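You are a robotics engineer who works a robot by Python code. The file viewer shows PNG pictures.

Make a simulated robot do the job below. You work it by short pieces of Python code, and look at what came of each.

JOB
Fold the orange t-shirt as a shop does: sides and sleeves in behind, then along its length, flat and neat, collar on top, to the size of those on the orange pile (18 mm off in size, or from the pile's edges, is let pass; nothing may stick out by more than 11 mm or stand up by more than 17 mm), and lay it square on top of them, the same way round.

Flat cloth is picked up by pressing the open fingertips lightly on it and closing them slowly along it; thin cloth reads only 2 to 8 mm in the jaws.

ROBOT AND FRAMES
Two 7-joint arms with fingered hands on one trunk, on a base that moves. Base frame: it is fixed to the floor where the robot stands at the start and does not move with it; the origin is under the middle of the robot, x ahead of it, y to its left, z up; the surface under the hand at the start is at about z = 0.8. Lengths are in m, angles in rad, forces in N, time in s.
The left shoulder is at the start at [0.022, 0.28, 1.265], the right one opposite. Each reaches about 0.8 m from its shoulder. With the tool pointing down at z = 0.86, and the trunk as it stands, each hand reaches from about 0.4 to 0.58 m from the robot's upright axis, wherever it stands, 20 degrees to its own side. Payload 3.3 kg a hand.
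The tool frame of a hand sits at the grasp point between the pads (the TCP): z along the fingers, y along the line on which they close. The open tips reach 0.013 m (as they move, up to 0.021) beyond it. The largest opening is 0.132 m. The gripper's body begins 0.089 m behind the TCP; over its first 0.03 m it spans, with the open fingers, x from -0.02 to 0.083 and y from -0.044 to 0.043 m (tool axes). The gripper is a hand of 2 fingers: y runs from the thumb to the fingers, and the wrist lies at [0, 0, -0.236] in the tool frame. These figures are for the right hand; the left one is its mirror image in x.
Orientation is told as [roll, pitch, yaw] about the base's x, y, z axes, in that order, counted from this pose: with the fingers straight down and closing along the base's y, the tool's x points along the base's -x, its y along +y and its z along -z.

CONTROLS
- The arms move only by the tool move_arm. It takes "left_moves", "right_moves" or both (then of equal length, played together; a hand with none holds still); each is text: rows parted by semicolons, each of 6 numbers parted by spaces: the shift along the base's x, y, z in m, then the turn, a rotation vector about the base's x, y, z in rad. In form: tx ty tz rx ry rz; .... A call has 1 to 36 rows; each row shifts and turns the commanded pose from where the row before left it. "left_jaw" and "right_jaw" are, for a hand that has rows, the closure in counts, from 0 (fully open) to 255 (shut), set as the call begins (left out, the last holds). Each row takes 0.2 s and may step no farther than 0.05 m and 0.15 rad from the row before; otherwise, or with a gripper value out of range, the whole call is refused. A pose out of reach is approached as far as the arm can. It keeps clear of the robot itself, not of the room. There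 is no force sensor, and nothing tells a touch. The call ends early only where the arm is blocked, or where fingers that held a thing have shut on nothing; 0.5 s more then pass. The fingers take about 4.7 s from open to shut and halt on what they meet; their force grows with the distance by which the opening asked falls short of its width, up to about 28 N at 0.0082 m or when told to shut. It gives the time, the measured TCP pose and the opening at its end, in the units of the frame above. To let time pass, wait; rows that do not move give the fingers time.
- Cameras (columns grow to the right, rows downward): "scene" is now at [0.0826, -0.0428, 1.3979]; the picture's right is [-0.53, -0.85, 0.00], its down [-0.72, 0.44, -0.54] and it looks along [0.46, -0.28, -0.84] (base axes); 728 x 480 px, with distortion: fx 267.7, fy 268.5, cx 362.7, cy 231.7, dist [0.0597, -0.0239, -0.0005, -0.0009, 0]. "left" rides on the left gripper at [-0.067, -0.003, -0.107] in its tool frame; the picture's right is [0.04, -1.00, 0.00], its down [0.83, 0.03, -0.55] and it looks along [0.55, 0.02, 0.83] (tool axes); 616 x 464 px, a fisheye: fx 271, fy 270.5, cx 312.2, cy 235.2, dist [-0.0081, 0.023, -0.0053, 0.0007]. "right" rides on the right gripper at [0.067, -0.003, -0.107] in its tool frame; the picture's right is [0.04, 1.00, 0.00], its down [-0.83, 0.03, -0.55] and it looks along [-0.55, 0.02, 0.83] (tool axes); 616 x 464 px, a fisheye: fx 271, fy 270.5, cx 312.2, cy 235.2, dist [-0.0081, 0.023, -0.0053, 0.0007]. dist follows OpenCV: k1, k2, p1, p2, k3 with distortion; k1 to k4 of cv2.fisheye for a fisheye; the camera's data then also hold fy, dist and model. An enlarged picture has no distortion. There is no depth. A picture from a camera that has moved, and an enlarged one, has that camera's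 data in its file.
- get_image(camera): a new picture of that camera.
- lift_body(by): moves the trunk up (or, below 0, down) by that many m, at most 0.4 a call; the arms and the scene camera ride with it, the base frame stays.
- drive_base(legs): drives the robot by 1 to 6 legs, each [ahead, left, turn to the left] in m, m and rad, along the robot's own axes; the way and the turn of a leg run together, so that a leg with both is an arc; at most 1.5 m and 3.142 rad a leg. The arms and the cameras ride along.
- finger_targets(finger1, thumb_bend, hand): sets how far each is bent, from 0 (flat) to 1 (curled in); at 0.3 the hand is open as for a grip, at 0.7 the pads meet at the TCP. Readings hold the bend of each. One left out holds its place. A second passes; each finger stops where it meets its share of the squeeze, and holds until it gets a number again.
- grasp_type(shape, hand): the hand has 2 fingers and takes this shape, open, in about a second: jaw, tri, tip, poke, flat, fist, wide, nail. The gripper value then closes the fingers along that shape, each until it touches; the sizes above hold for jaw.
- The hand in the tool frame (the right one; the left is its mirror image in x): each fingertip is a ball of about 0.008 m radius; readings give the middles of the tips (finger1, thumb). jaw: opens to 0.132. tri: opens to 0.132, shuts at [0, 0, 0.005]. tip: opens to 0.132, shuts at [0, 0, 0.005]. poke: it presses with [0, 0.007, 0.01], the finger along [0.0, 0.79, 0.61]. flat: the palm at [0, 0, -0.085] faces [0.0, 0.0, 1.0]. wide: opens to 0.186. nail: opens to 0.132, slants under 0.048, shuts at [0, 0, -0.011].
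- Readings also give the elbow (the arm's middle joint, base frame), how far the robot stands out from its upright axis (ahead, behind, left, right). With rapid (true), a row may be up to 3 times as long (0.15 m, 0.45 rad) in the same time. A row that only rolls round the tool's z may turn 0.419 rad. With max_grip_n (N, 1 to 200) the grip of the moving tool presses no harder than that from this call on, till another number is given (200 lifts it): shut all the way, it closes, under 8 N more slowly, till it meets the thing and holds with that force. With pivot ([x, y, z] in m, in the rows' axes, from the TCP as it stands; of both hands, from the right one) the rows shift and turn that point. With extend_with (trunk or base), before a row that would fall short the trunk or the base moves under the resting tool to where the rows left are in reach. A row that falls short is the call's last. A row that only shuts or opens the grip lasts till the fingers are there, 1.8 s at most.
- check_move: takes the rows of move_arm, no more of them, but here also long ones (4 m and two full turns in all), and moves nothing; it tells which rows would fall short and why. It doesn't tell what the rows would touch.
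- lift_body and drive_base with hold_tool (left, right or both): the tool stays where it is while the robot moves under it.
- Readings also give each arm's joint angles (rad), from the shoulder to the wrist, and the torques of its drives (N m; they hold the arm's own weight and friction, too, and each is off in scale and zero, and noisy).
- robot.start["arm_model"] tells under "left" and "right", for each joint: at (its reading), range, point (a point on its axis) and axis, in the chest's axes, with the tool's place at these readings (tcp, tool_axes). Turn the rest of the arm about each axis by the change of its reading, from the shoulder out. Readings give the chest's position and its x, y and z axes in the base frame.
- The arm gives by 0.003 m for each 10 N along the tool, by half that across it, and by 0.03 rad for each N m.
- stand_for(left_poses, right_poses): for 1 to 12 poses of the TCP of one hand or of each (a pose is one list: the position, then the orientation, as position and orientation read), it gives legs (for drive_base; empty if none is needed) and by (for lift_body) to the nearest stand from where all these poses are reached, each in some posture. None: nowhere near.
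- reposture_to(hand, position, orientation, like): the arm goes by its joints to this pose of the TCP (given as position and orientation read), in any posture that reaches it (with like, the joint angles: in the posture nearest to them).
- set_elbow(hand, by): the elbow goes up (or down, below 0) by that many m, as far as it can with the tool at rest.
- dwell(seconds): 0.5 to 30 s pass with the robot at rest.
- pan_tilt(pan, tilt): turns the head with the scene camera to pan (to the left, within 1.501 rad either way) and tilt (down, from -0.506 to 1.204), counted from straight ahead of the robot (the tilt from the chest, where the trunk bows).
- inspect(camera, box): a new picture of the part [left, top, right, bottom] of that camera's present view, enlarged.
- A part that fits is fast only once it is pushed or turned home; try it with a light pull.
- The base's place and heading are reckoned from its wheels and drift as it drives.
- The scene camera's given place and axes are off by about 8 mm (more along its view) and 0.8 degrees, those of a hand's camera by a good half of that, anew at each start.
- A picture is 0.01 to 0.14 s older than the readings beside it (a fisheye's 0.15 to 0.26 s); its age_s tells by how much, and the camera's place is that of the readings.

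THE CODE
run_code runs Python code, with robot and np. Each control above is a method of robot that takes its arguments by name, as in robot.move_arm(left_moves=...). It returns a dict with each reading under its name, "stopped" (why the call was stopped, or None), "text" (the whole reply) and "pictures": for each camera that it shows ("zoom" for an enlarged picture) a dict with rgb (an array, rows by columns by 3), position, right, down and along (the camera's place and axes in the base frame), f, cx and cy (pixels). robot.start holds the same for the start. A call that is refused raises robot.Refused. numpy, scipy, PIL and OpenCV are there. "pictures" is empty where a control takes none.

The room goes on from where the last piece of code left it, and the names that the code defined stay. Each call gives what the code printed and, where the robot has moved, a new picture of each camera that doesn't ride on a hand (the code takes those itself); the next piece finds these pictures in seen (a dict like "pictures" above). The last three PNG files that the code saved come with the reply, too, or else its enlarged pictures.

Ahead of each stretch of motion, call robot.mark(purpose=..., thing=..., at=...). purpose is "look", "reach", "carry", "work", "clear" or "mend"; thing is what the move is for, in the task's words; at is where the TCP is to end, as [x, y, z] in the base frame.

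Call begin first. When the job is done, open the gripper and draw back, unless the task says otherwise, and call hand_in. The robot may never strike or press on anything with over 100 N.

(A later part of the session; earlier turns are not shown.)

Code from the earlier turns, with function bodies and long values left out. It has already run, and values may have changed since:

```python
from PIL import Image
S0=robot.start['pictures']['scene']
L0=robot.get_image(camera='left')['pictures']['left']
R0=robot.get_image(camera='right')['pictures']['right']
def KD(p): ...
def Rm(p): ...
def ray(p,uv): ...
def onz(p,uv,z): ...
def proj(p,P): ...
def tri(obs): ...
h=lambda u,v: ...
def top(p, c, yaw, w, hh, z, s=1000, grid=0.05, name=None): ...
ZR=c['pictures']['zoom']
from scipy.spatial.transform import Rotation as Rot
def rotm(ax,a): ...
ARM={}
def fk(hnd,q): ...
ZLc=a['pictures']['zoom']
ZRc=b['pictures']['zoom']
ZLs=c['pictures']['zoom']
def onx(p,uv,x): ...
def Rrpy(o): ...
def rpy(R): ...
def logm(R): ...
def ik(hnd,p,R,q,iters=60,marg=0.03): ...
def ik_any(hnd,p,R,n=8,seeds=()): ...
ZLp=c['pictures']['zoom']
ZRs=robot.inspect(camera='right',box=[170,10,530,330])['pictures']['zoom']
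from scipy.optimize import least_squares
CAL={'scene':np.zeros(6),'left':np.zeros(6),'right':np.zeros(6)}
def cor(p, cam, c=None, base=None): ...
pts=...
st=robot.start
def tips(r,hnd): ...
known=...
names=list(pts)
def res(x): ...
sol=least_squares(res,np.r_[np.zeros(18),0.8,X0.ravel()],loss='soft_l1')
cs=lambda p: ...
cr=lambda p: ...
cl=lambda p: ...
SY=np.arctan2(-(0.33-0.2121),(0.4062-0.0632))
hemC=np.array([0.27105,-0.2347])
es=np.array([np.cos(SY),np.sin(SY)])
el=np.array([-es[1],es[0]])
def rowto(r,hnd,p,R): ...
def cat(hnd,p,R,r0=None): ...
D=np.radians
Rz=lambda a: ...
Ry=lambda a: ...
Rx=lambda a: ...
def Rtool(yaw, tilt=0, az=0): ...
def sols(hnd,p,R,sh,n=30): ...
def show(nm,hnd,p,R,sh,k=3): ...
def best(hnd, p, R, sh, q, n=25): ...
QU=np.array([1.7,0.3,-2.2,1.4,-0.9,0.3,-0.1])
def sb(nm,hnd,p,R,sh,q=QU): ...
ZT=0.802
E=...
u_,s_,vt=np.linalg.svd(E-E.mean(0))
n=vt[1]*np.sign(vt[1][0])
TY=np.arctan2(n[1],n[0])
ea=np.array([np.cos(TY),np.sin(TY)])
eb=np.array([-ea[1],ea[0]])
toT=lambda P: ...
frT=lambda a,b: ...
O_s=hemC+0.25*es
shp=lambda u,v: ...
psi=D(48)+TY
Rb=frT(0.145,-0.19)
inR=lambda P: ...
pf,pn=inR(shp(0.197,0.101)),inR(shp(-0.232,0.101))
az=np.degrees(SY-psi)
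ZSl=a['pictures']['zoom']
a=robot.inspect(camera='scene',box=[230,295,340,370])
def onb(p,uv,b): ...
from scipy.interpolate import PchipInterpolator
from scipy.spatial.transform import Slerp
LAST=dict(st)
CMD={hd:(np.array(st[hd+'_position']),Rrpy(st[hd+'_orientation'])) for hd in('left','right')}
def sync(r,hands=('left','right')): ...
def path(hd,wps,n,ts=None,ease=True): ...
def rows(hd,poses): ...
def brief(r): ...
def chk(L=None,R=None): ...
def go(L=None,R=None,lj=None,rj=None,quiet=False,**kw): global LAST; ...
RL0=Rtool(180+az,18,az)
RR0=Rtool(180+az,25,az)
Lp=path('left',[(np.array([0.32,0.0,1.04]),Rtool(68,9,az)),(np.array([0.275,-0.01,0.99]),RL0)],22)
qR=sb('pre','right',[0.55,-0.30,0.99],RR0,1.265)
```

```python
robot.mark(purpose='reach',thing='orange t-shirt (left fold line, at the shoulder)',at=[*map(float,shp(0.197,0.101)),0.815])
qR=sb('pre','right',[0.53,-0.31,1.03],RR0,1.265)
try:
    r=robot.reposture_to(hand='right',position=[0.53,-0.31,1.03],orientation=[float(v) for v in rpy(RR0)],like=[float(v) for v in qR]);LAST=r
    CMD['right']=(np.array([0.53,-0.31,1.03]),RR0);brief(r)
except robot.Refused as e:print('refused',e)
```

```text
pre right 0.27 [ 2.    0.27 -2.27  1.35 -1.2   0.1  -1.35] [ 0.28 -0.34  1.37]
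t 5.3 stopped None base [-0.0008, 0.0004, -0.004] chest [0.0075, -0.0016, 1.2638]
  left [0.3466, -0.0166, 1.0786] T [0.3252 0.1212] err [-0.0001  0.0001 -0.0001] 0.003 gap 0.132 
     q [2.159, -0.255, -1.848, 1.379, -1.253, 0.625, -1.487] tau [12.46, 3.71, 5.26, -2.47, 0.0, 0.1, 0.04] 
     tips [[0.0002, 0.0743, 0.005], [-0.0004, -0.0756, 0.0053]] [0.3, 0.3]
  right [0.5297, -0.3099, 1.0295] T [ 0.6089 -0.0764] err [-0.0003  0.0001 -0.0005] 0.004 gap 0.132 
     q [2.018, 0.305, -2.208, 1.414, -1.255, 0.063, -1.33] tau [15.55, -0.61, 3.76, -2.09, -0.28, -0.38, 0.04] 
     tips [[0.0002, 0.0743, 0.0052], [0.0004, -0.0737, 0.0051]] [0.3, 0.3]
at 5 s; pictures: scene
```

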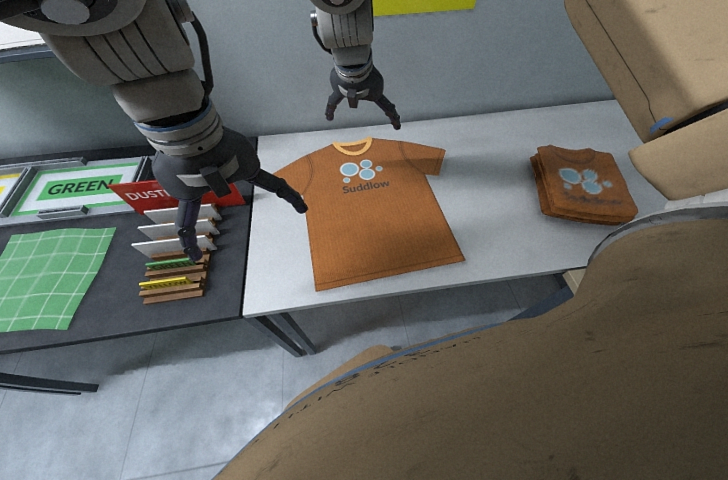

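```python
R1=robot.get_image(camera='right')['pictures']['right'];Image.fromarray(R1['rgb']).resize((1232,928),Image.LANCZOS).save('R1.png')
robot.mark(purpose='reach',thing='orange t-shirt (left fold line, hem and shoulder)',at=[*map(float,shp(-0.232,0.101)),0.815])
Lp=path('left',[(np.array([0.32,0.0,1.03]),Rtool(68,9,az)),(np.array([0.272,-0.015,0.97]),RL0)],22)
Rp=path('right',[(np.array([0.555,-0.305,0.97]),RR0)],22)
if chk(L=Lp,R=Rp): r=go(Lp,Rp,168,168)
```

```text
every row is in reach
left fingertips at the last pose, as now bent (base frame): [[0.22, -0.068, 0.966], [0.323, 0.04, 0.966]]
right fingertips at the last pose, as now bent (base frame): [[0.505, -0.36, 0.966], [0.608, -0.253, 0.966]]
t 10.5 stopped None base [-0.0008, 0.0004, -0.004] chest [0.0075, -0.0013, 1.2638]
  left [0.2707, -0.0137, 0.9708] T [0.2542 0.094 ] err [-0.0013  0.0013  0.0008] 0.006 gap 0.0444 
     q [1.799, -0.138, -1.745, 2.103, -1.257, -0.229, 1.464] tau [11.43, 1.23, 6.21, -0.22, -0.05, -0.07, 0.11] 
     tips [[-0.001, 0.0301, 0.0053], [0.0002, -0.0311, 0.0048]] [0.57, 0.57]
  right [0.5548, -0.3047, 0.97] T [ 0.63   -0.0617] err [-0.0002  0.0003  0.    ] 0.000 gap 0.0456 
     q [1.836, 0.236, -2.215, 1.201, -1.178, 0.0, -1.407] tau [16.2, -0.43, 3.21, -1.93, -0.15, -0.36, 0.01] 
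     tips [[0.0001, 0.0296, 0.0047], [-0.0003, -0.031, 0.0046]] [0.57, 0.56]
at 11 s; pictures: scene, R1.png
```

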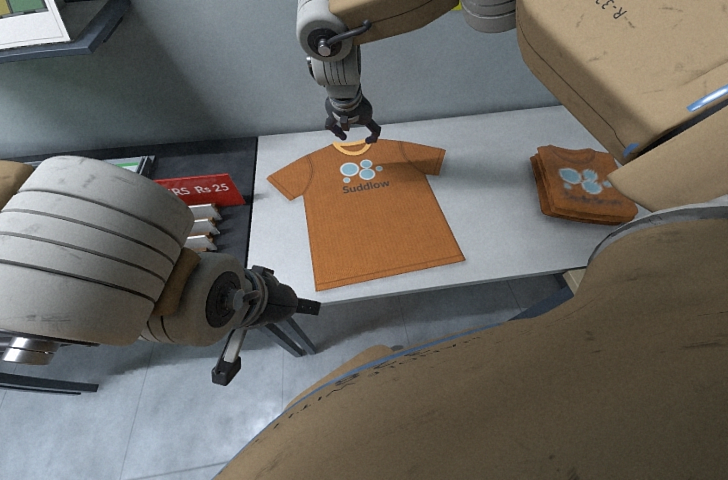

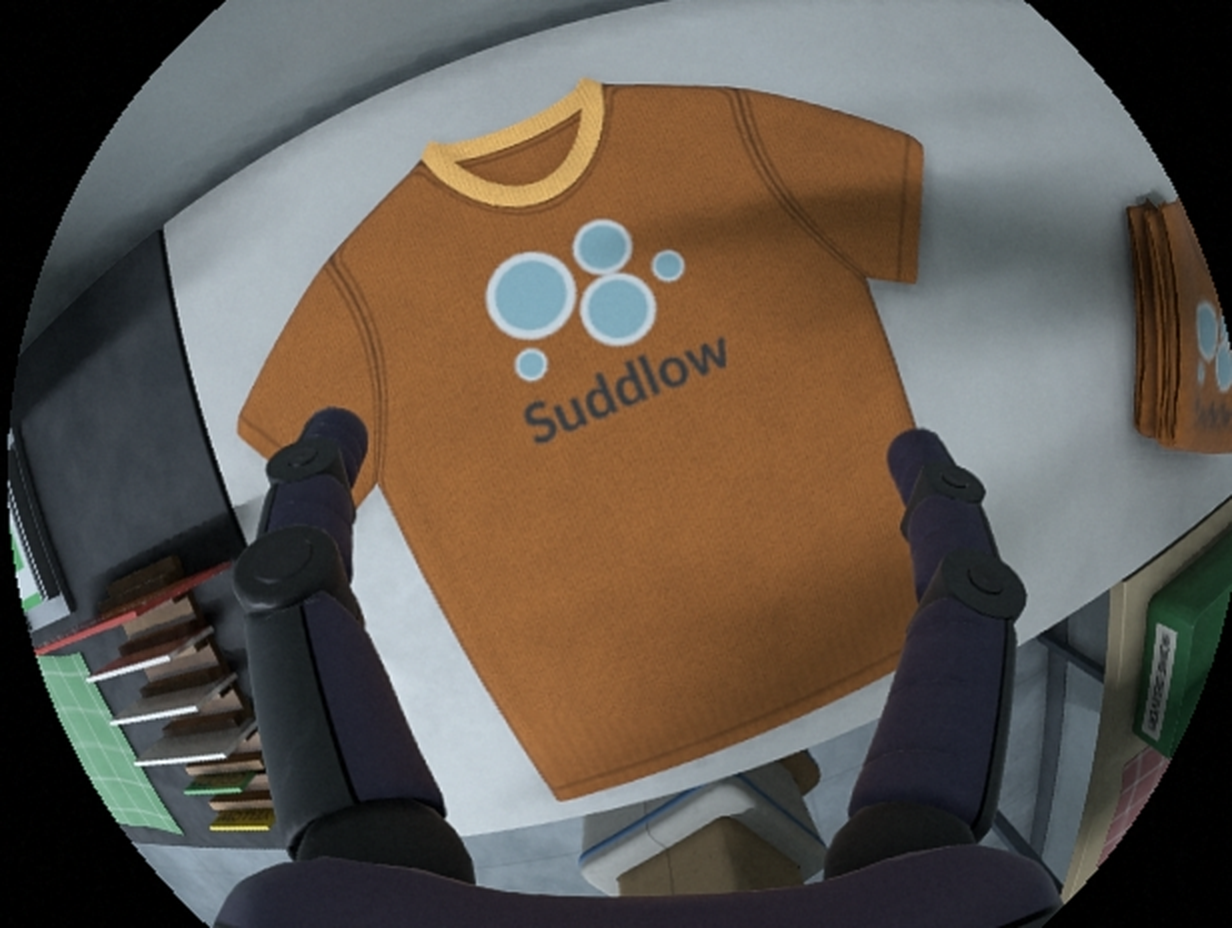

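```python
R2=robot.get_image(camera='right')['pictures']['right'];L2=robot.get_image(camera='left')['pictures']['left']
def sv(p,name,k=2): Image.fromarray(p['rgb']).resize((p['rgb'].shape[1]*k,p['rgb'].shape[0]*k),Image.LANCZOS).save(name)
sv(L2,'L2.png');sv(R2,'R2.png')
ZR2=robot.inspect(camera='right',box=[570,90,612,230])['pictures']['zoom'];sv(ZR2,'ZR2.png',1)
```

```text
at 11 s; pictures: L2.png, R2.png, ZR2.png
```

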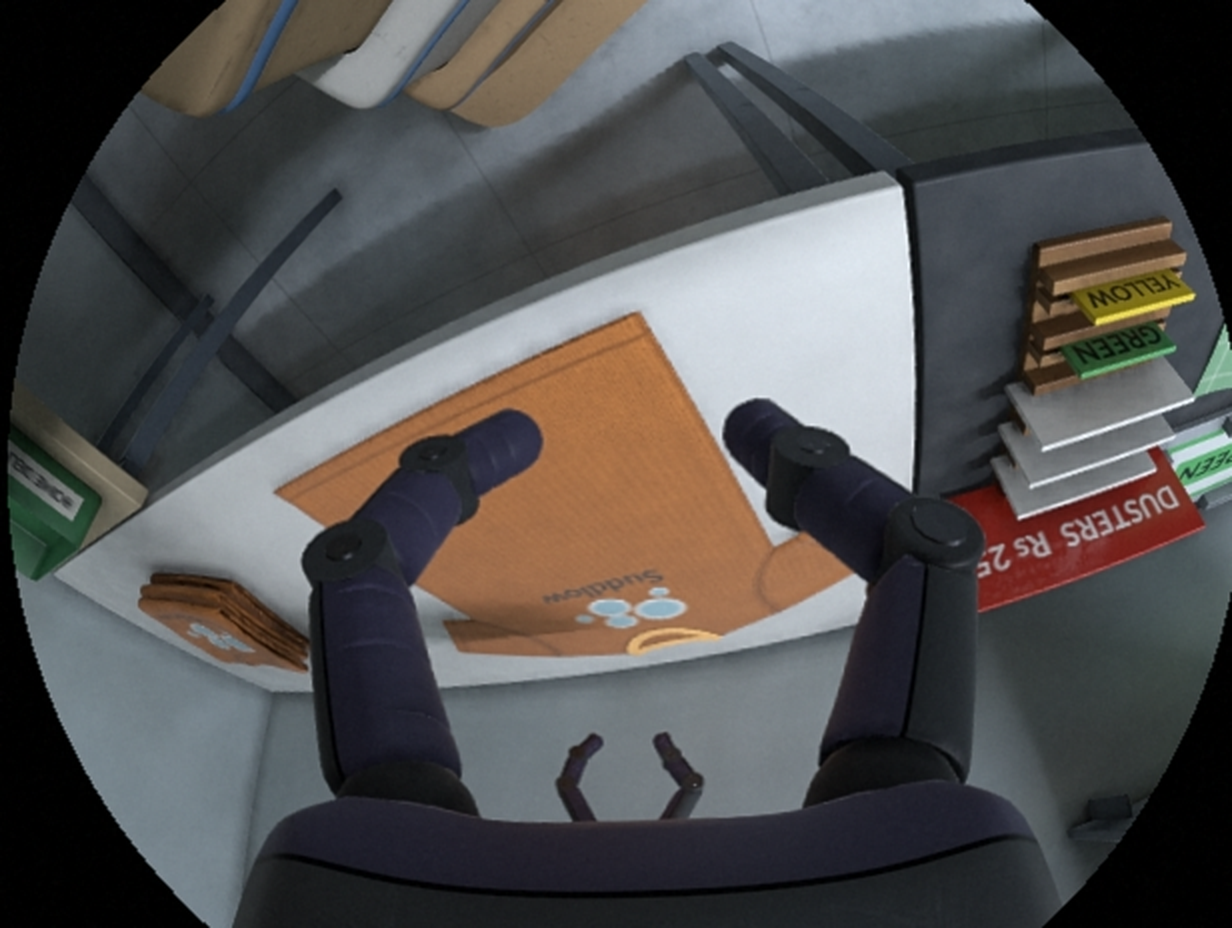

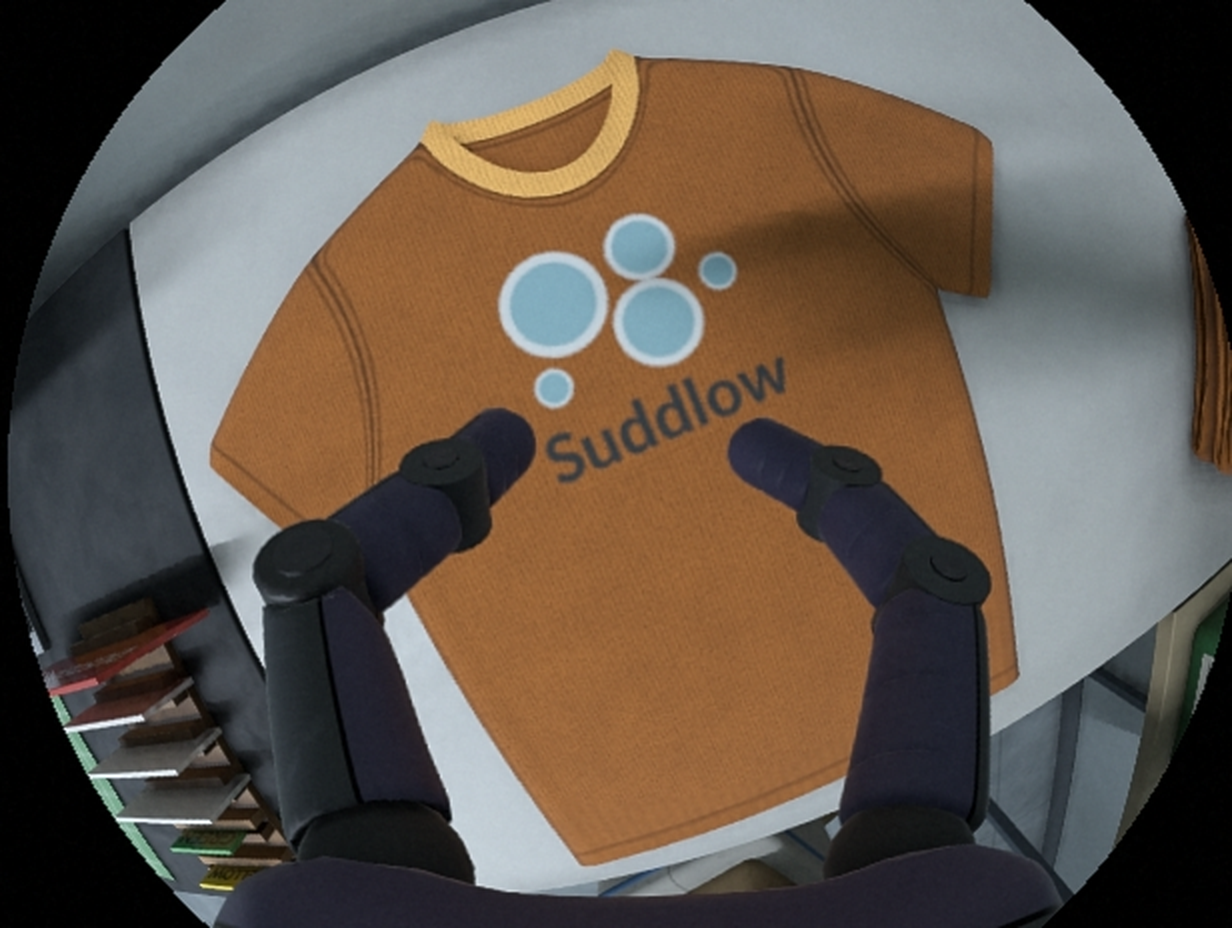

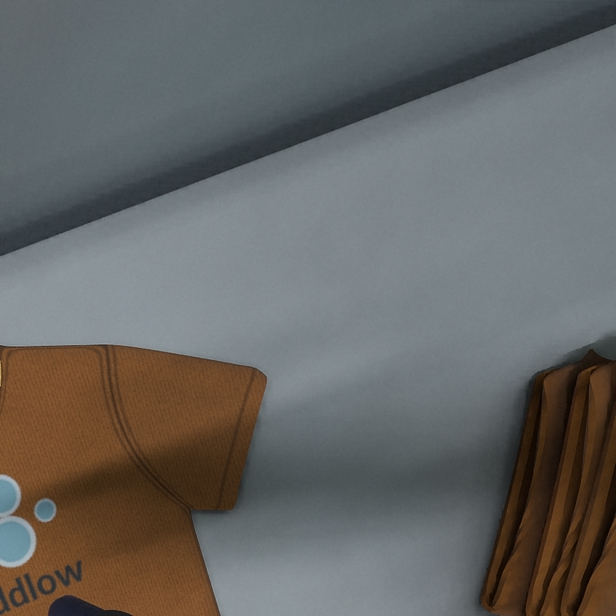

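```python
for p,b in((ZR,R0),(ZRs,R0),(ZRc,R0),(ZLc,L0),(ZLs,L0),(ZLp,L0),(ZR2,R2)):p['B']=Rm(b)
def cor(p,cam,c=None,base=None):
    c=CAL[cam] if c is None else c
    B=p['B'] if 'B' in p else Rm(p)
    dR=Rot.from_rotvec(c[:3]@B).as_matrix()
    q=dict(p);q['position']=np.array(p['position'])+c[3:]@B
    for k in('right','down','along'):q[k]=dR@np.array(p[k])
    return q
add={'hemL':[('right',R1,h(559,801)),('right',R2,h(582,866)),('left',L2,h(640,311))],
'hemR':[('right',R2,h(1020,679)),('left',L2,h(274,491))],
'pitR':[('right',R1,h(866,277)),('right',R2,h(936,287))],
'pitL':[('right',R1,h(379,484))],
'b1':[('right',R1,h(531,296)),('right',R2,h(553,304.5)),('left',L2,h(661,608))],
'b2':[('right',R1,h(531,364.5)),('right',R2,h(554,388))],
'b3':[('right',R1,h(668,266)),('right',R2,h(717.5,271))],
'b4':[('right',R1,h(618,309)),('right',R2,h(659,322)),('left',L2,h(609,608))],
'tc2':[('right',R1,h(162,226)),('right',R2,h(129,222))]}
for k,v in add.items():pts[k][1].extend(v)
t2=tips(LAST,'right');t3=tips(LAST,'left')
known+= [('right',R2,h(758,449),t2[0]),('right',R2,h(504,439),t2[1]),('left',L2,h(511,440),t3[0]),('left',L2,h(754,429),t3[1])]
sol=least_squares(res,sol.x,loss='soft_l1')
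print(sol.cost,sol.x[:18].reshape(3,6),sol.x[18],np.sqrt(np.linalg.inv(sol.jac.T@sol.jac)[18,18]))
PT=dict(zip(names,sol.x[19:].reshape(-1,3)))
for n in names:print(n,PT[n])
for c,v in zip(('scene','left','right'),sol.x[:18].reshape(3,6)):CAL[c]=v
print(res(sol.x)[-36:].reshape(-1,3))
print('side leg foot',toT(onz(cor(L2,'left'),[h(332,189),h(342,197)],0.0)),'left leg',toT(onz(cor(L2,'left'),[h(685,59),h(696,53)],0.0)))
print('base corner',onz(cor(L2,'left'),[h(470,123),h(505,125),h(540,105),h(645,3)],0.3))
```

```text
35.17718303499293 [[-0.0013 -0.0075 -0.0034 -0.0025 -0.0009  0.0086]
 [ 0.      0.0043 -0.0006 -0.0021  0.0023 -0.0017]
 [ 0.003   0.0055  0.0032 -0.0021  0.0001  0.005 ]] 0.8005406628030786 0.0012789703739756362
hemL [ 0.3292 -0.062   0.8043]
hemR [ 0.2115 -0.4055  0.804 ]
pitR [ 0.4882 -0.5037  0.8015]
pitL [ 0.6052 -0.1548  0.8034]
cuffRlo [ 0.4622 -0.5331  0.803 ]
cuffLlo [ 0.6036 -0.1173  0.8039]
b1 [ 0.6239 -0.319   0.8036]
b2 [ 0.5901 -0.2894  0.8037]
b3 [ 0.5799 -0.3978  0.8031]
b4 [ 0.5794 -0.3544  0.804 ]
tc [0.3666 0.0936 0.8011]
tc2 [ 0.9185 -0.1353  0.8001]
pb [ 0.2428 -0.772   0.8608]
ps [ 0.2248 -0.7396  0.8587]
pm [ 0.1913 -0.7972  0.8516]
c1 [0.1299 0.0018 0.4813]
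c2 [ 0.0939 -0.0009  0.6721]
c3 [ 0.0949 -0.0018  0.8206]
[[-0.1775 -0.1771  0.0043]
 [ 0.0791 -0.0777  0.1653]
 [-0.1449 -0.1747 -0.1735]
 [-0.086   0.1922 -0.0994]
 [-0.1088 -0.0717 -0.1163]
 [ 0.1807 -0.4207  0.3705]
 [ 0.1634 -0.4298 -0.3721]
 [-0.7463 -0.4682  0.7203]
 [ 0.5274 -0.5929 -0.059 ]
 [ 1.2072 -0.4828 -0.0152]
 [ 0.6821  0.1585  0.2171]
 [-0.0815 -1.0259  0.4388]]
side leg foot [[ 0.2512 -0.5615]
 [ 0.2795 -0.5535]] left leg [[0.3414 0.1894]
 [0.337  0.2121]]
base corner [[ 0.1842 -0.2138  0.3   ]
 [ 0.2246 -0.1863  0.3   ]
 [ 0.2429 -0.1334  0.3   ]
 [ 0.2451  0.0614  0.3   ]]
at 11 s; pictures: none, as the robot has not moved
```

```python
ZT=0.8005
def leg_to(xy,hd,r=None):
    x,y,t=(r or LAST)['robot x, y, heading'];th=hd-t
    d=rotm([0,0,1],-t)[:2,:2]@(np.array(xy)-[x,y])
    V=np.eye(2) if abs(th)<1e-4 else np.array([[np.sin(th),-(1-np.cos(th))],[1-np.cos(th),np.sin(th)]])/th
    return [float(v) for v in np.r_[np.linalg.solve(V,d),th]]
def drive(legs,**kw):
    global LAST
    r=robot.drive_base(legs=legs,**kw);LAST=r;sync(r);brief(r)
    x,y,t=r['robot x, y, heading'];print('base T',toT([x,y]),np.degrees(t-TY));return r
lg=leg_to(frT(0.145,-0.19),TY+D(48));print(lg)
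r=drive([lg])
```

```text
[0.008576432444778485, -0.24135915633133503, 0.4371581253790604]
t 12.7 stopped None base [0.0639, -0.2359, 0.451] chest [0.0713, -0.234, 1.2638]
  left [0.3139, -0.1312, 0.9708] T [0.3402 0.003 ] err [0. 0. 0.] 0.000 gap 0.0444 
     q [1.799, -0.138, -1.745, 2.101, -1.257, -0.227, 1.463] tau [11.36, 1.51, 6.34, -0.36, 0.04, -0.16, 0.07] 
     tips [[-0.001, 0.0301, 0.0053], [0.0002, -0.0311, 0.0048]] [0.57, 0.57]
  right [0.6961, -0.2707, 0.9698] T [0.7465 0.0252] err [0. 0. 0.] 0.000 gap 0.0456 
     q [1.836, 0.237, -2.215, 1.201, -1.176, 0.0, -1.407] tau [16.14, -0.97, 3.3, -1.65, -0.15, -0.35, 0.01] 
     tips [[0.0001, 0.0296, 0.0047], [-0.0003, -0.031, 0.0046]] [0.57, 0.56]
base T [ 0.1516 -0.1917] 49.02226411438142
at 13 s; pictures: scene
```

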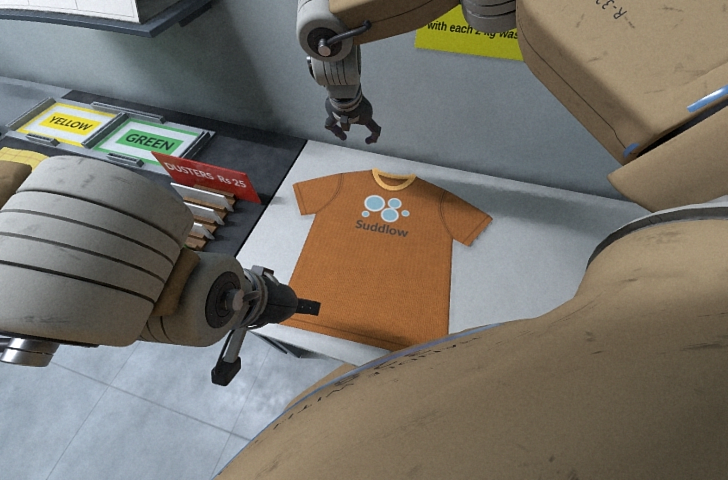

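```python
r=robot.lift_body(by=-0.06);LAST=r;sync(r);brief(r)
def pic(cam): return cor(robot.get_image(camera=cam)['pictures'][cam],cam)
R3=pic('right');L3=pic('left');S3=pic('scene')
top(R3,O_s,SY,0.66,0.6,0.8037,s=1600,name='t1.png')
top(L3,O_s,SY,0.66,0.6,0.8037,s=1600,name='t2.png')
top(S3,O_s,SY,0.66,0.6,0.8037,s=1600,name='t3.png')
```

```text
t 14.0 stopped None base [0.0637, -0.2355, 0.451] chest [0.0727, -0.232, 1.2042]
  left [0.313, -0.1306, 0.9112] T [0.3391 0.0032] err [0. 0. 0.] 0.000 gap 0.0444 
     q [1.662, -0.127, -1.611, 2.093, -1.461, -0.278, 1.449] tau [10.95, -0.58, 6.12, -0.28, 0.12, -0.17, 0.04] 
     tips [[-0.001, 0.0301, 0.0053], [0.0002, -0.0311, 0.0048]] [0.57, 0.57]
  right [0.6955, -0.2699, 0.9107] T [0.7456 0.0257] err [0. 0. 0.] 0.000 gap 0.0456 
     q [1.766, 0.29, -2.009, 1.168, -1.306, -0.136, -1.492] tau [15.95, -0.56, 3.85, -1.16, -0.01, -0.43, 0.06] 
     tips [[0.0001, 0.0296, 0.0047], [-0.0003, -0.031, 0.0046]] [0.57, 0.56]
at 14 s; pictures: scene, t1.png, t2.png, t3.png
```

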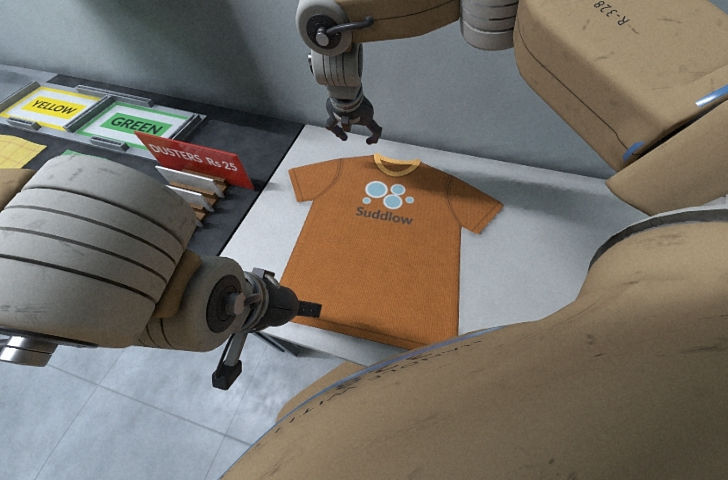

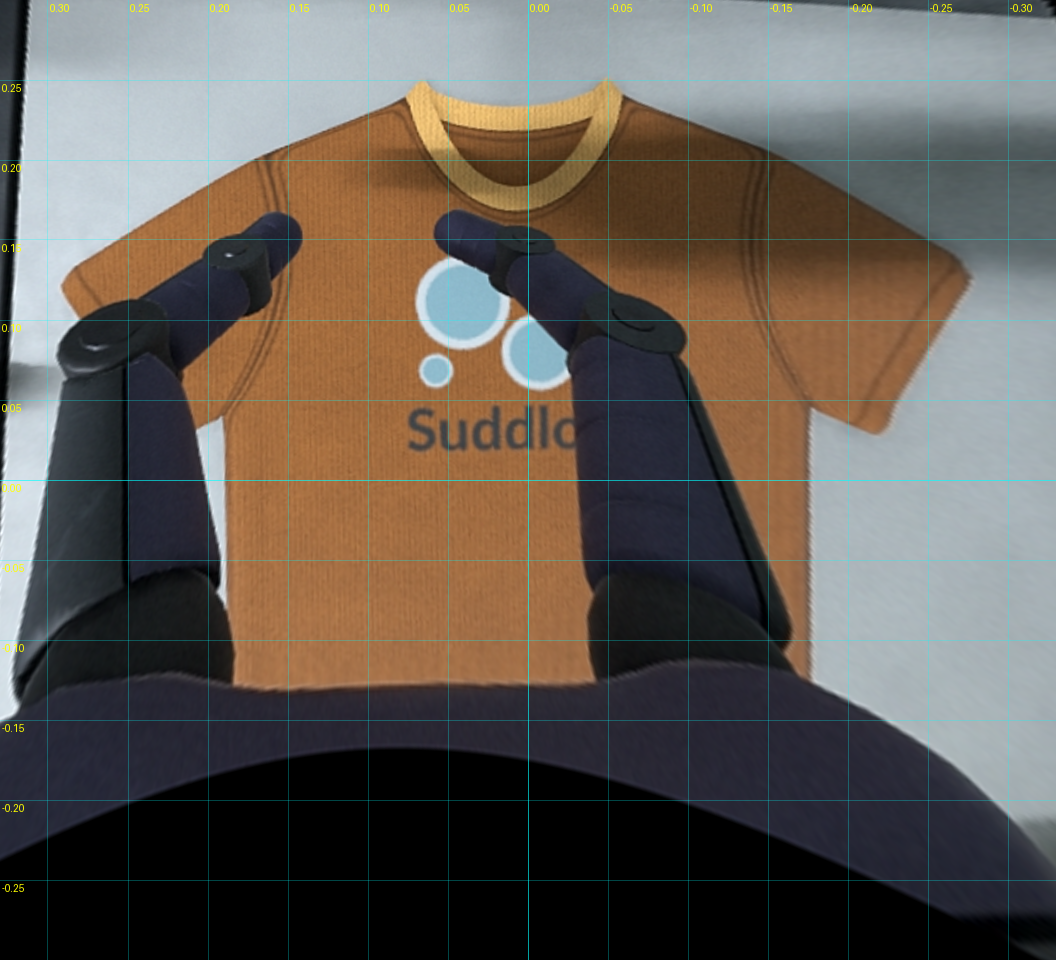

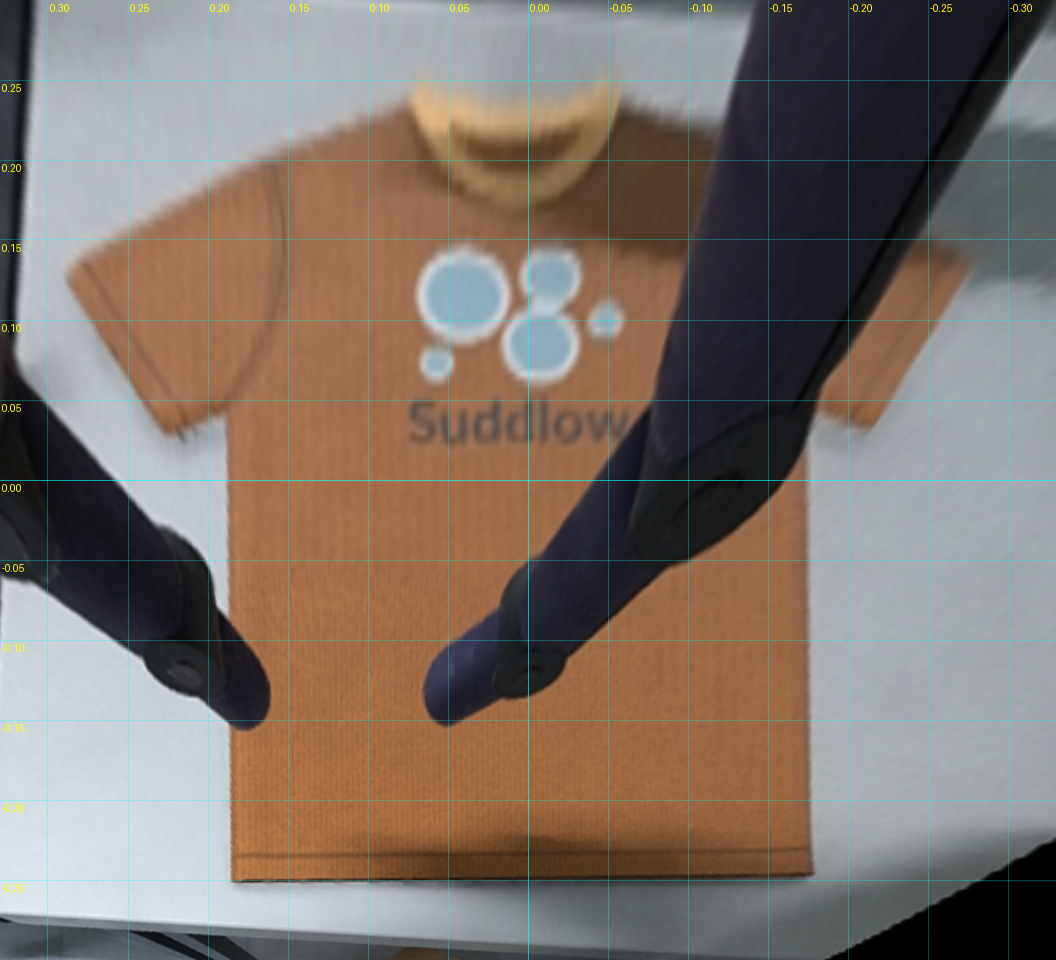

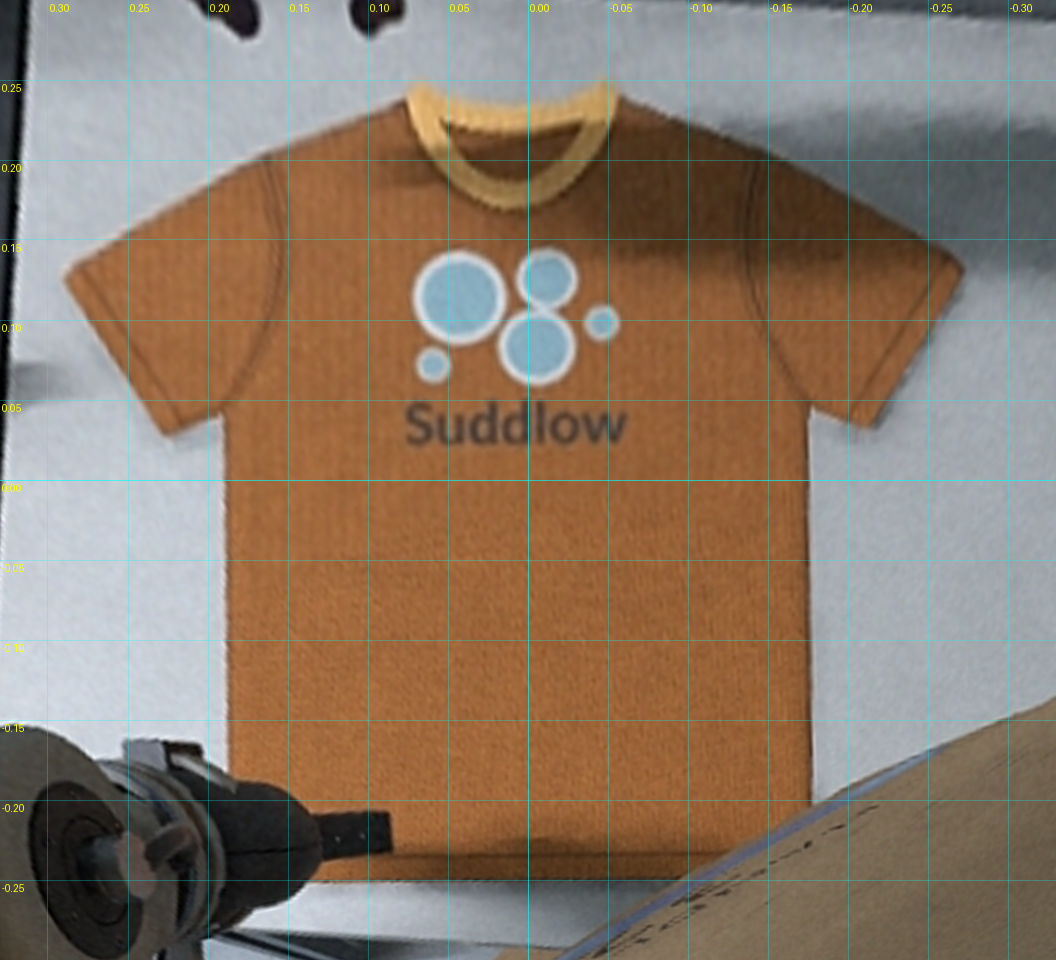

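```python
azs=np.degrees(SY)+0.6
RL0=Rtool(180+azs,18,azs);RR0=Rtool(180+azs,25,azs)
def tcp_for(tip_xy,z,R): # TCP so that the middle of the tips is over tip_xy
    return np.r_[np.array(tip_xy)-0.005*R[:2,2],z]
PLn=tcp_for(shp(-0.231,0.105),0.821,RL0);PRf=tcp_for(shp(0.198,0.1095),0.821,RR0)
Lp=path('left',[(PLn+[0,0,0.035],RL0),(PLn,RL0)],9);Rp=path('right',[(PRf+[0,0,0.035],RR0),(PRf,RR0)],9)
if chk(Lp+[(PLn-[0,0,0.01],RL0)],Rp+[(PRf-[0,0,0.01],RR0)]):
    r=go(Lp,Rp)
    L4=pic('left');R4=pic('right');sv(L4,'L.png');sv(R4,'R.png')
```

```text
every row is in reach
left fingertips at the last pose, as now bent (base frame): [[0.314, -0.17, 0.806], [0.334, -0.112, 0.806]]
right fingertips at the last pose, as now bent (base frame): [[0.721, -0.306, 0.806], [0.74, -0.248, 0.807]]
t 16.3 stopped None base [0.0638, -0.2356, 0.451] chest [0.0731, -0.2319, 1.202]
  left [0.322, -0.1411, 0.8203] T [ 0.3515 -0.003 ] err [ 0.0003 -0.     -0.0007] 0.003 gap 0.0444 
     q [1.564, -0.201, -1.932, 1.908, -1.164, -0.452, 1.299] tau [12.34, -0.48, 6.58, 0.5, 0.09, -0.14, 0.06] 
     tips [[-0.001, 0.0301, 0.0053], [0.0002, -0.0311, 0.0048]] [0.57, 0.57]
  right [0.7292, -0.2755, 0.82] T [0.7788 0.0338] err [ 0.0009  0.0006 -0.001 ] 0.005 gap 0.0456 
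     q [1.548, 0.182, -2.121, 0.782, -1.075, -0.087, -1.677] tau [17.48, -0.16, 2.74, -1.27, 0.07, -0.4, 0.05] 
     tips [[0.0001, 0.0296, 0.0047], [-0.0003, -0.031, 0.0046]] [0.57, 0.56]
at 16 s; pictures: scene, L.png, R.png
```

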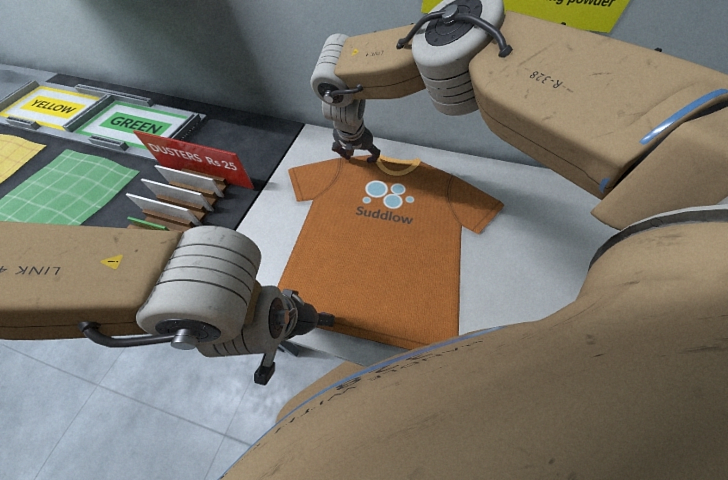

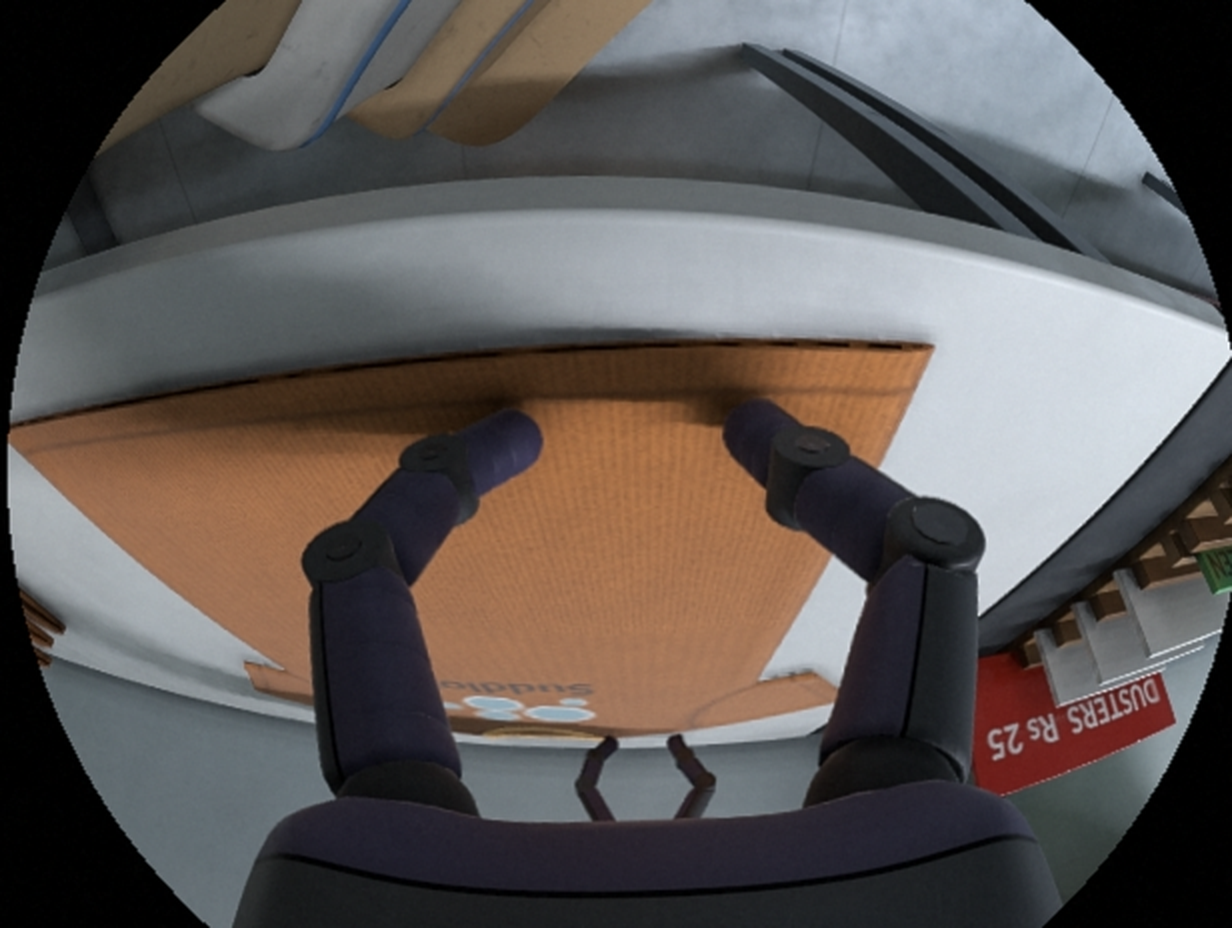

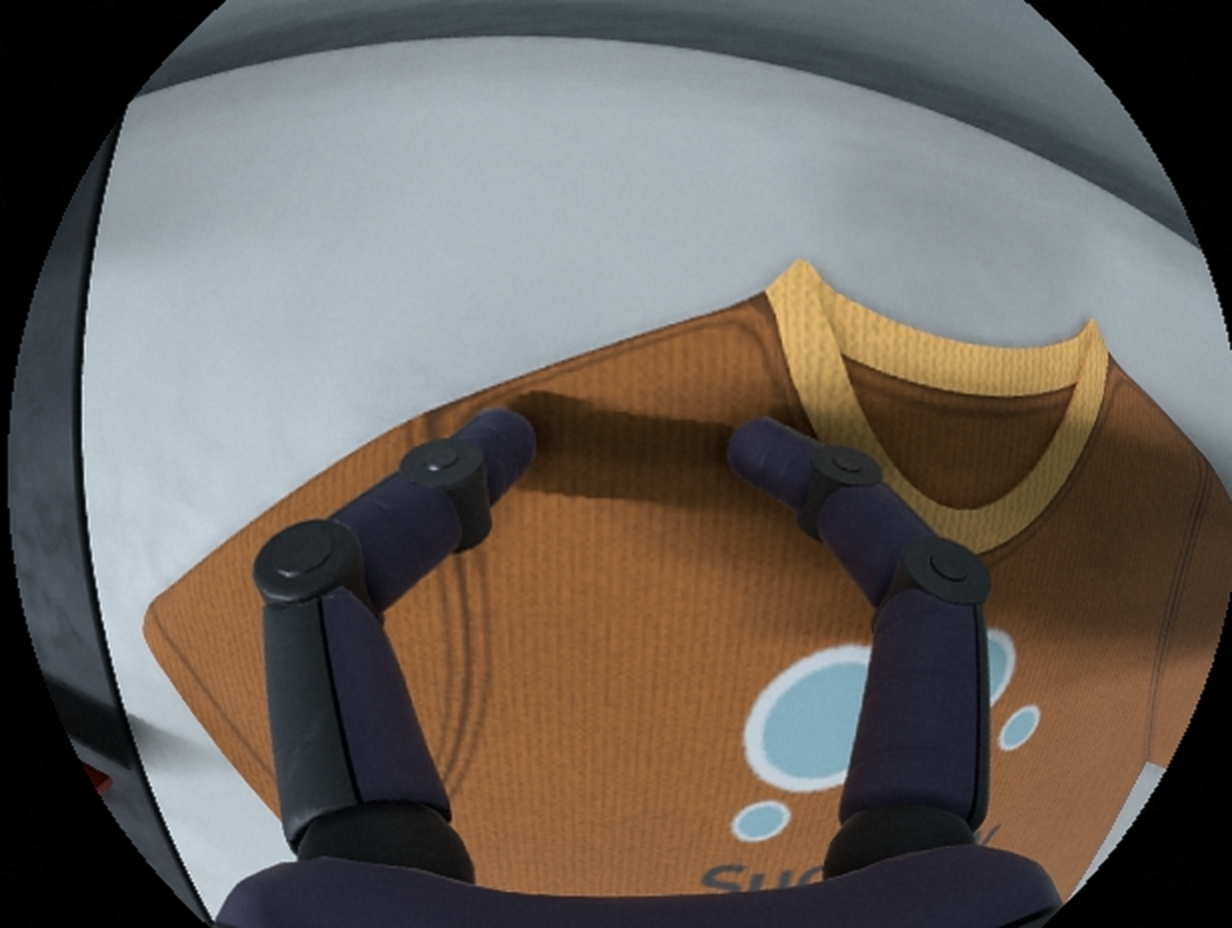

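```python
def sh_(hd,d,n=2,R=None,ease=False): return path(hd,[(CMD[hd][0]+np.array(d,float),R)],n,ease=ease)
def force(r,hd,r0):
    q=np.array(r[hd+'_joint angles']);pp,RR,pts_,axs=fk(hd,q);J=np.cross(axs,pp-pts_)
    dt=np.array(r[hd+'_joint torques'])-np.array(r0[hd+'_joint torques']);w=1/np.array([.5,.5,.3,.3,.1,.1,.05])
    return -np.linalg.lstsq(J*w[:,None],dt*w,rcond=None)[0]
r0=LAST
r=go(sh_('left',[0,0,-0.0065],3),sh_('right',[0,0,-0.0065],3))
print(force(r,'left',r0),force(r,'right',r0))
```

```text
t 17.4 stopped None base [0.0637, -0.2356, 0.451] chest [0.0723, -0.2321, 1.2021]
  left [0.3221, -0.1413, 0.8155] T [ 0.3517 -0.0031] err [ 0.0004 -0.0002  0.001 ] 0.004 gap 0.0448 
     q [1.55, -0.197, -1.943, 1.897, -1.15, -0.466, 1.281] tau [10.31, -0.39, 5.12, 0.93, -0.15, 0.3, -0.02] 
     tips [[-0.001, 0.0301, 0.0053], [0.0002, -0.0311, 0.0048]] [0.57, 0.57]
  right [0.7289, -0.2758, 0.815] T [0.7786 0.0334] err [0.0006 0.0003 0.0005] 0.006 gap 0.0464 
     q [1.531, 0.164, -2.128, 0.74, -1.07, -0.075, -1.682] tau [14.65, -1.17, 2.34, -1.5, 0.18, 0.02, -0.01] 
     tips [[0.0001, 0.0296, 0.0047], [-0.0003, -0.031, 0.0046]] [0.57, 0.56]
[ 0.3031 -0.5599  5.1859] [-1.1486  0.1788  5.2945]
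at 17 s; pictures: scene
```

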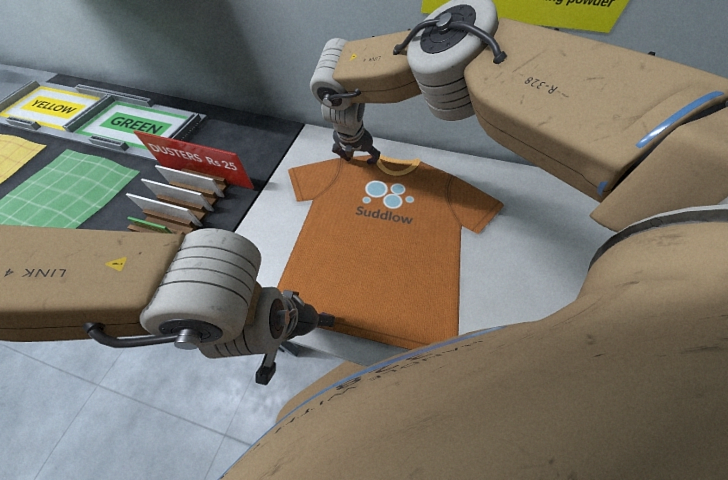

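```python
r=go(sh_('left',[0,0,0],10),sh_('right',[0,0,0],10),255,255)
print(force(r,'left',r0),force(r,'right',r0))
L4=pic('left');R4=pic('right');sv(L4,'L.png');sv(R4,'R.png')
```

```text
t 21.9 stopped None base [0.0638, -0.2356, 0.451] chest [0.0727, -0.2319, 1.202]
  left [0.3222, -0.1405, 0.8148] T [ 0.3515 -0.0023] err [0.0005 0.0006 0.0003] 0.003 gap 0.0068 
     q [1.548, -0.197, -1.944, 1.897, -1.152, -0.466, 1.283] tau [10.39, -1.49, 5.87, 0.64, 0.09, 0.15, 0.04] 
     tips [[0.0001, 0.0173, 0.0043], [-0.0004, -0.0004, 0.003]] [0.66, 0.7]
  right [0.7288, -0.2757, 0.8141] T [0.7785 0.0335] err [ 0.0005  0.0004 -0.0004] 0.004 gap 0.0092 
     q [1.531, 0.166, -2.126, 0.745, -1.068, -0.077, -1.682] tau [15.54, -0.52, 2.17, -1.6, 0.02, -0.28, 0.0] 
     tips [[0.0006, 0.0179, 0.0033], [0.0004, 0.0004, 0.0025]] [0.65, 0.7]
[0.3501 0.5095 4.2972] [-0.9528  0.9179  3.6913]
at 22 s; pictures: scene, L.png, R.png
```

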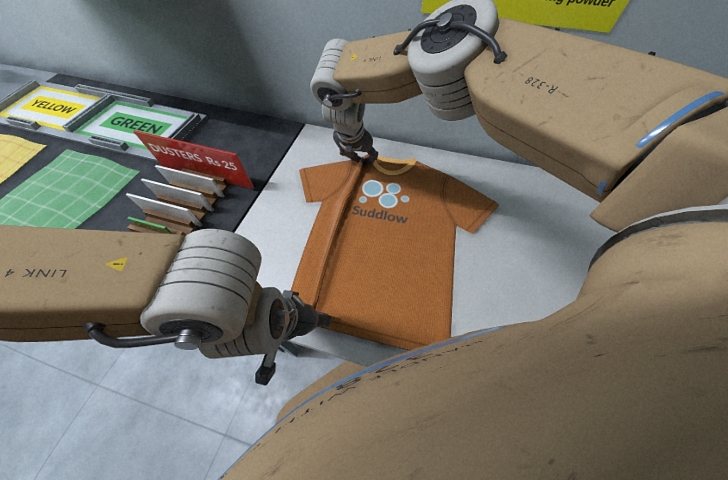

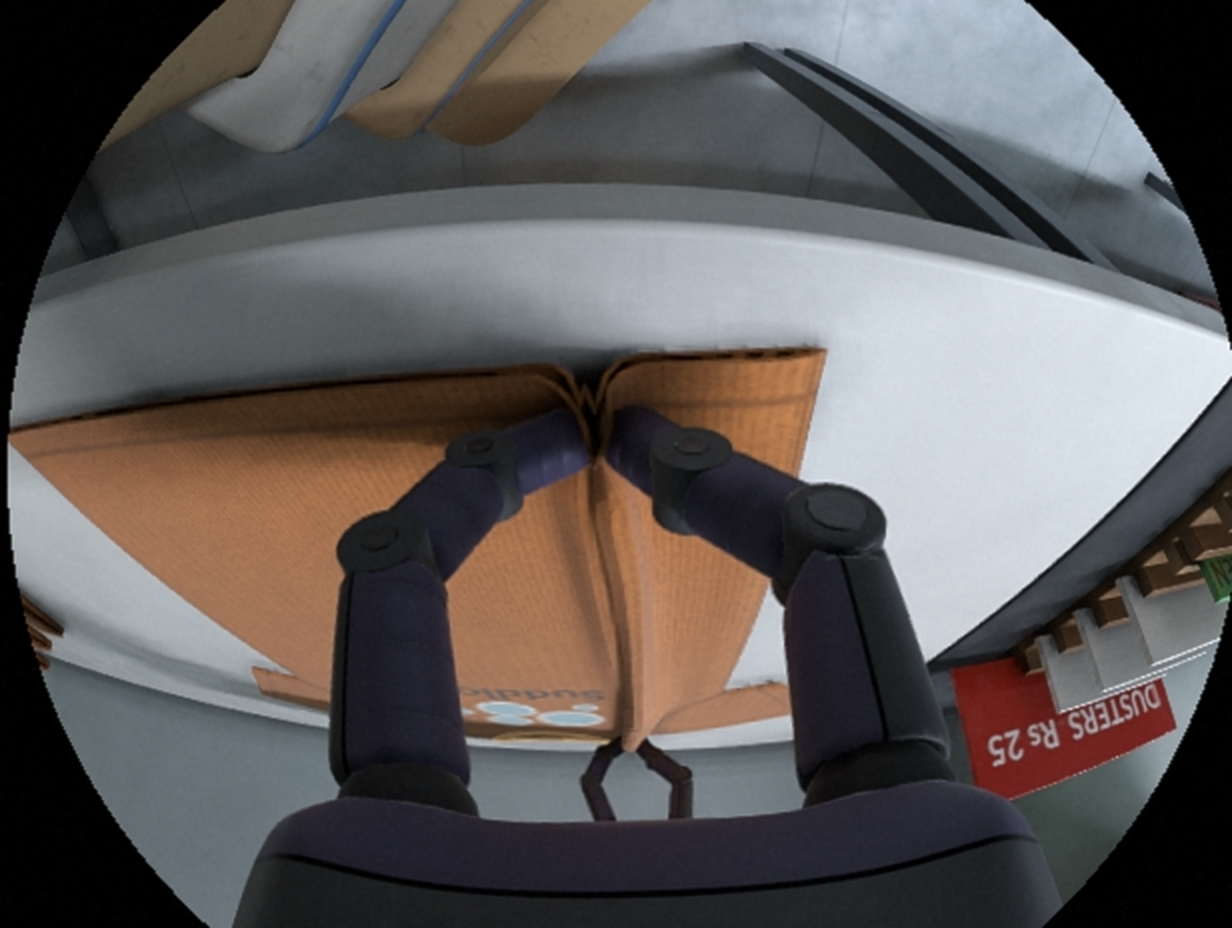

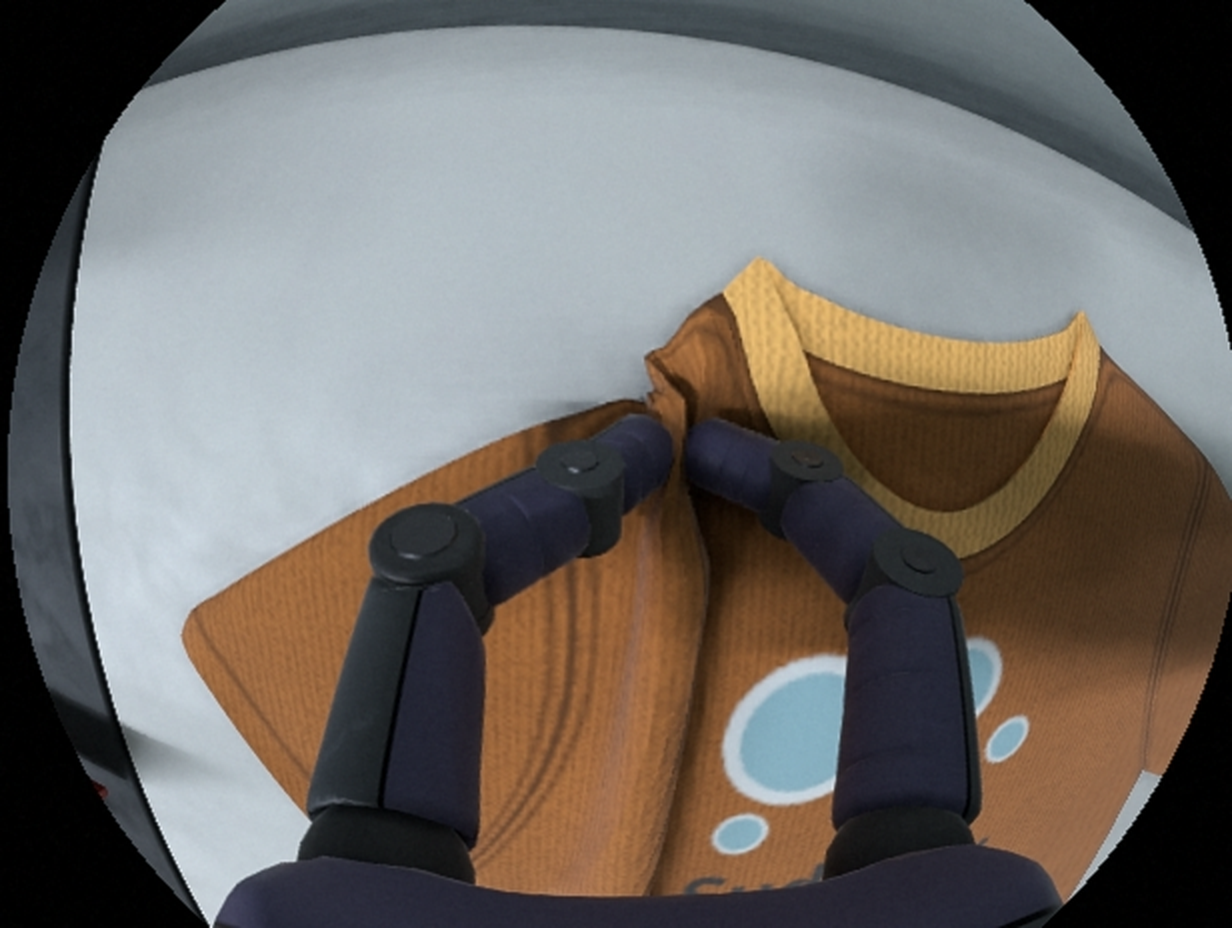

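```python
a=robot.inspect(camera='left',box=[255,160,345,250]);b=robot.inspect(camera='right',box=[290,160,380,260]);c=robot.inspect(camera='scene',box=[270,130,510,350])
```

```text
at 22 s; pictures: 114_zoom.png, 115_zoom.png, 116_zoom.png
```

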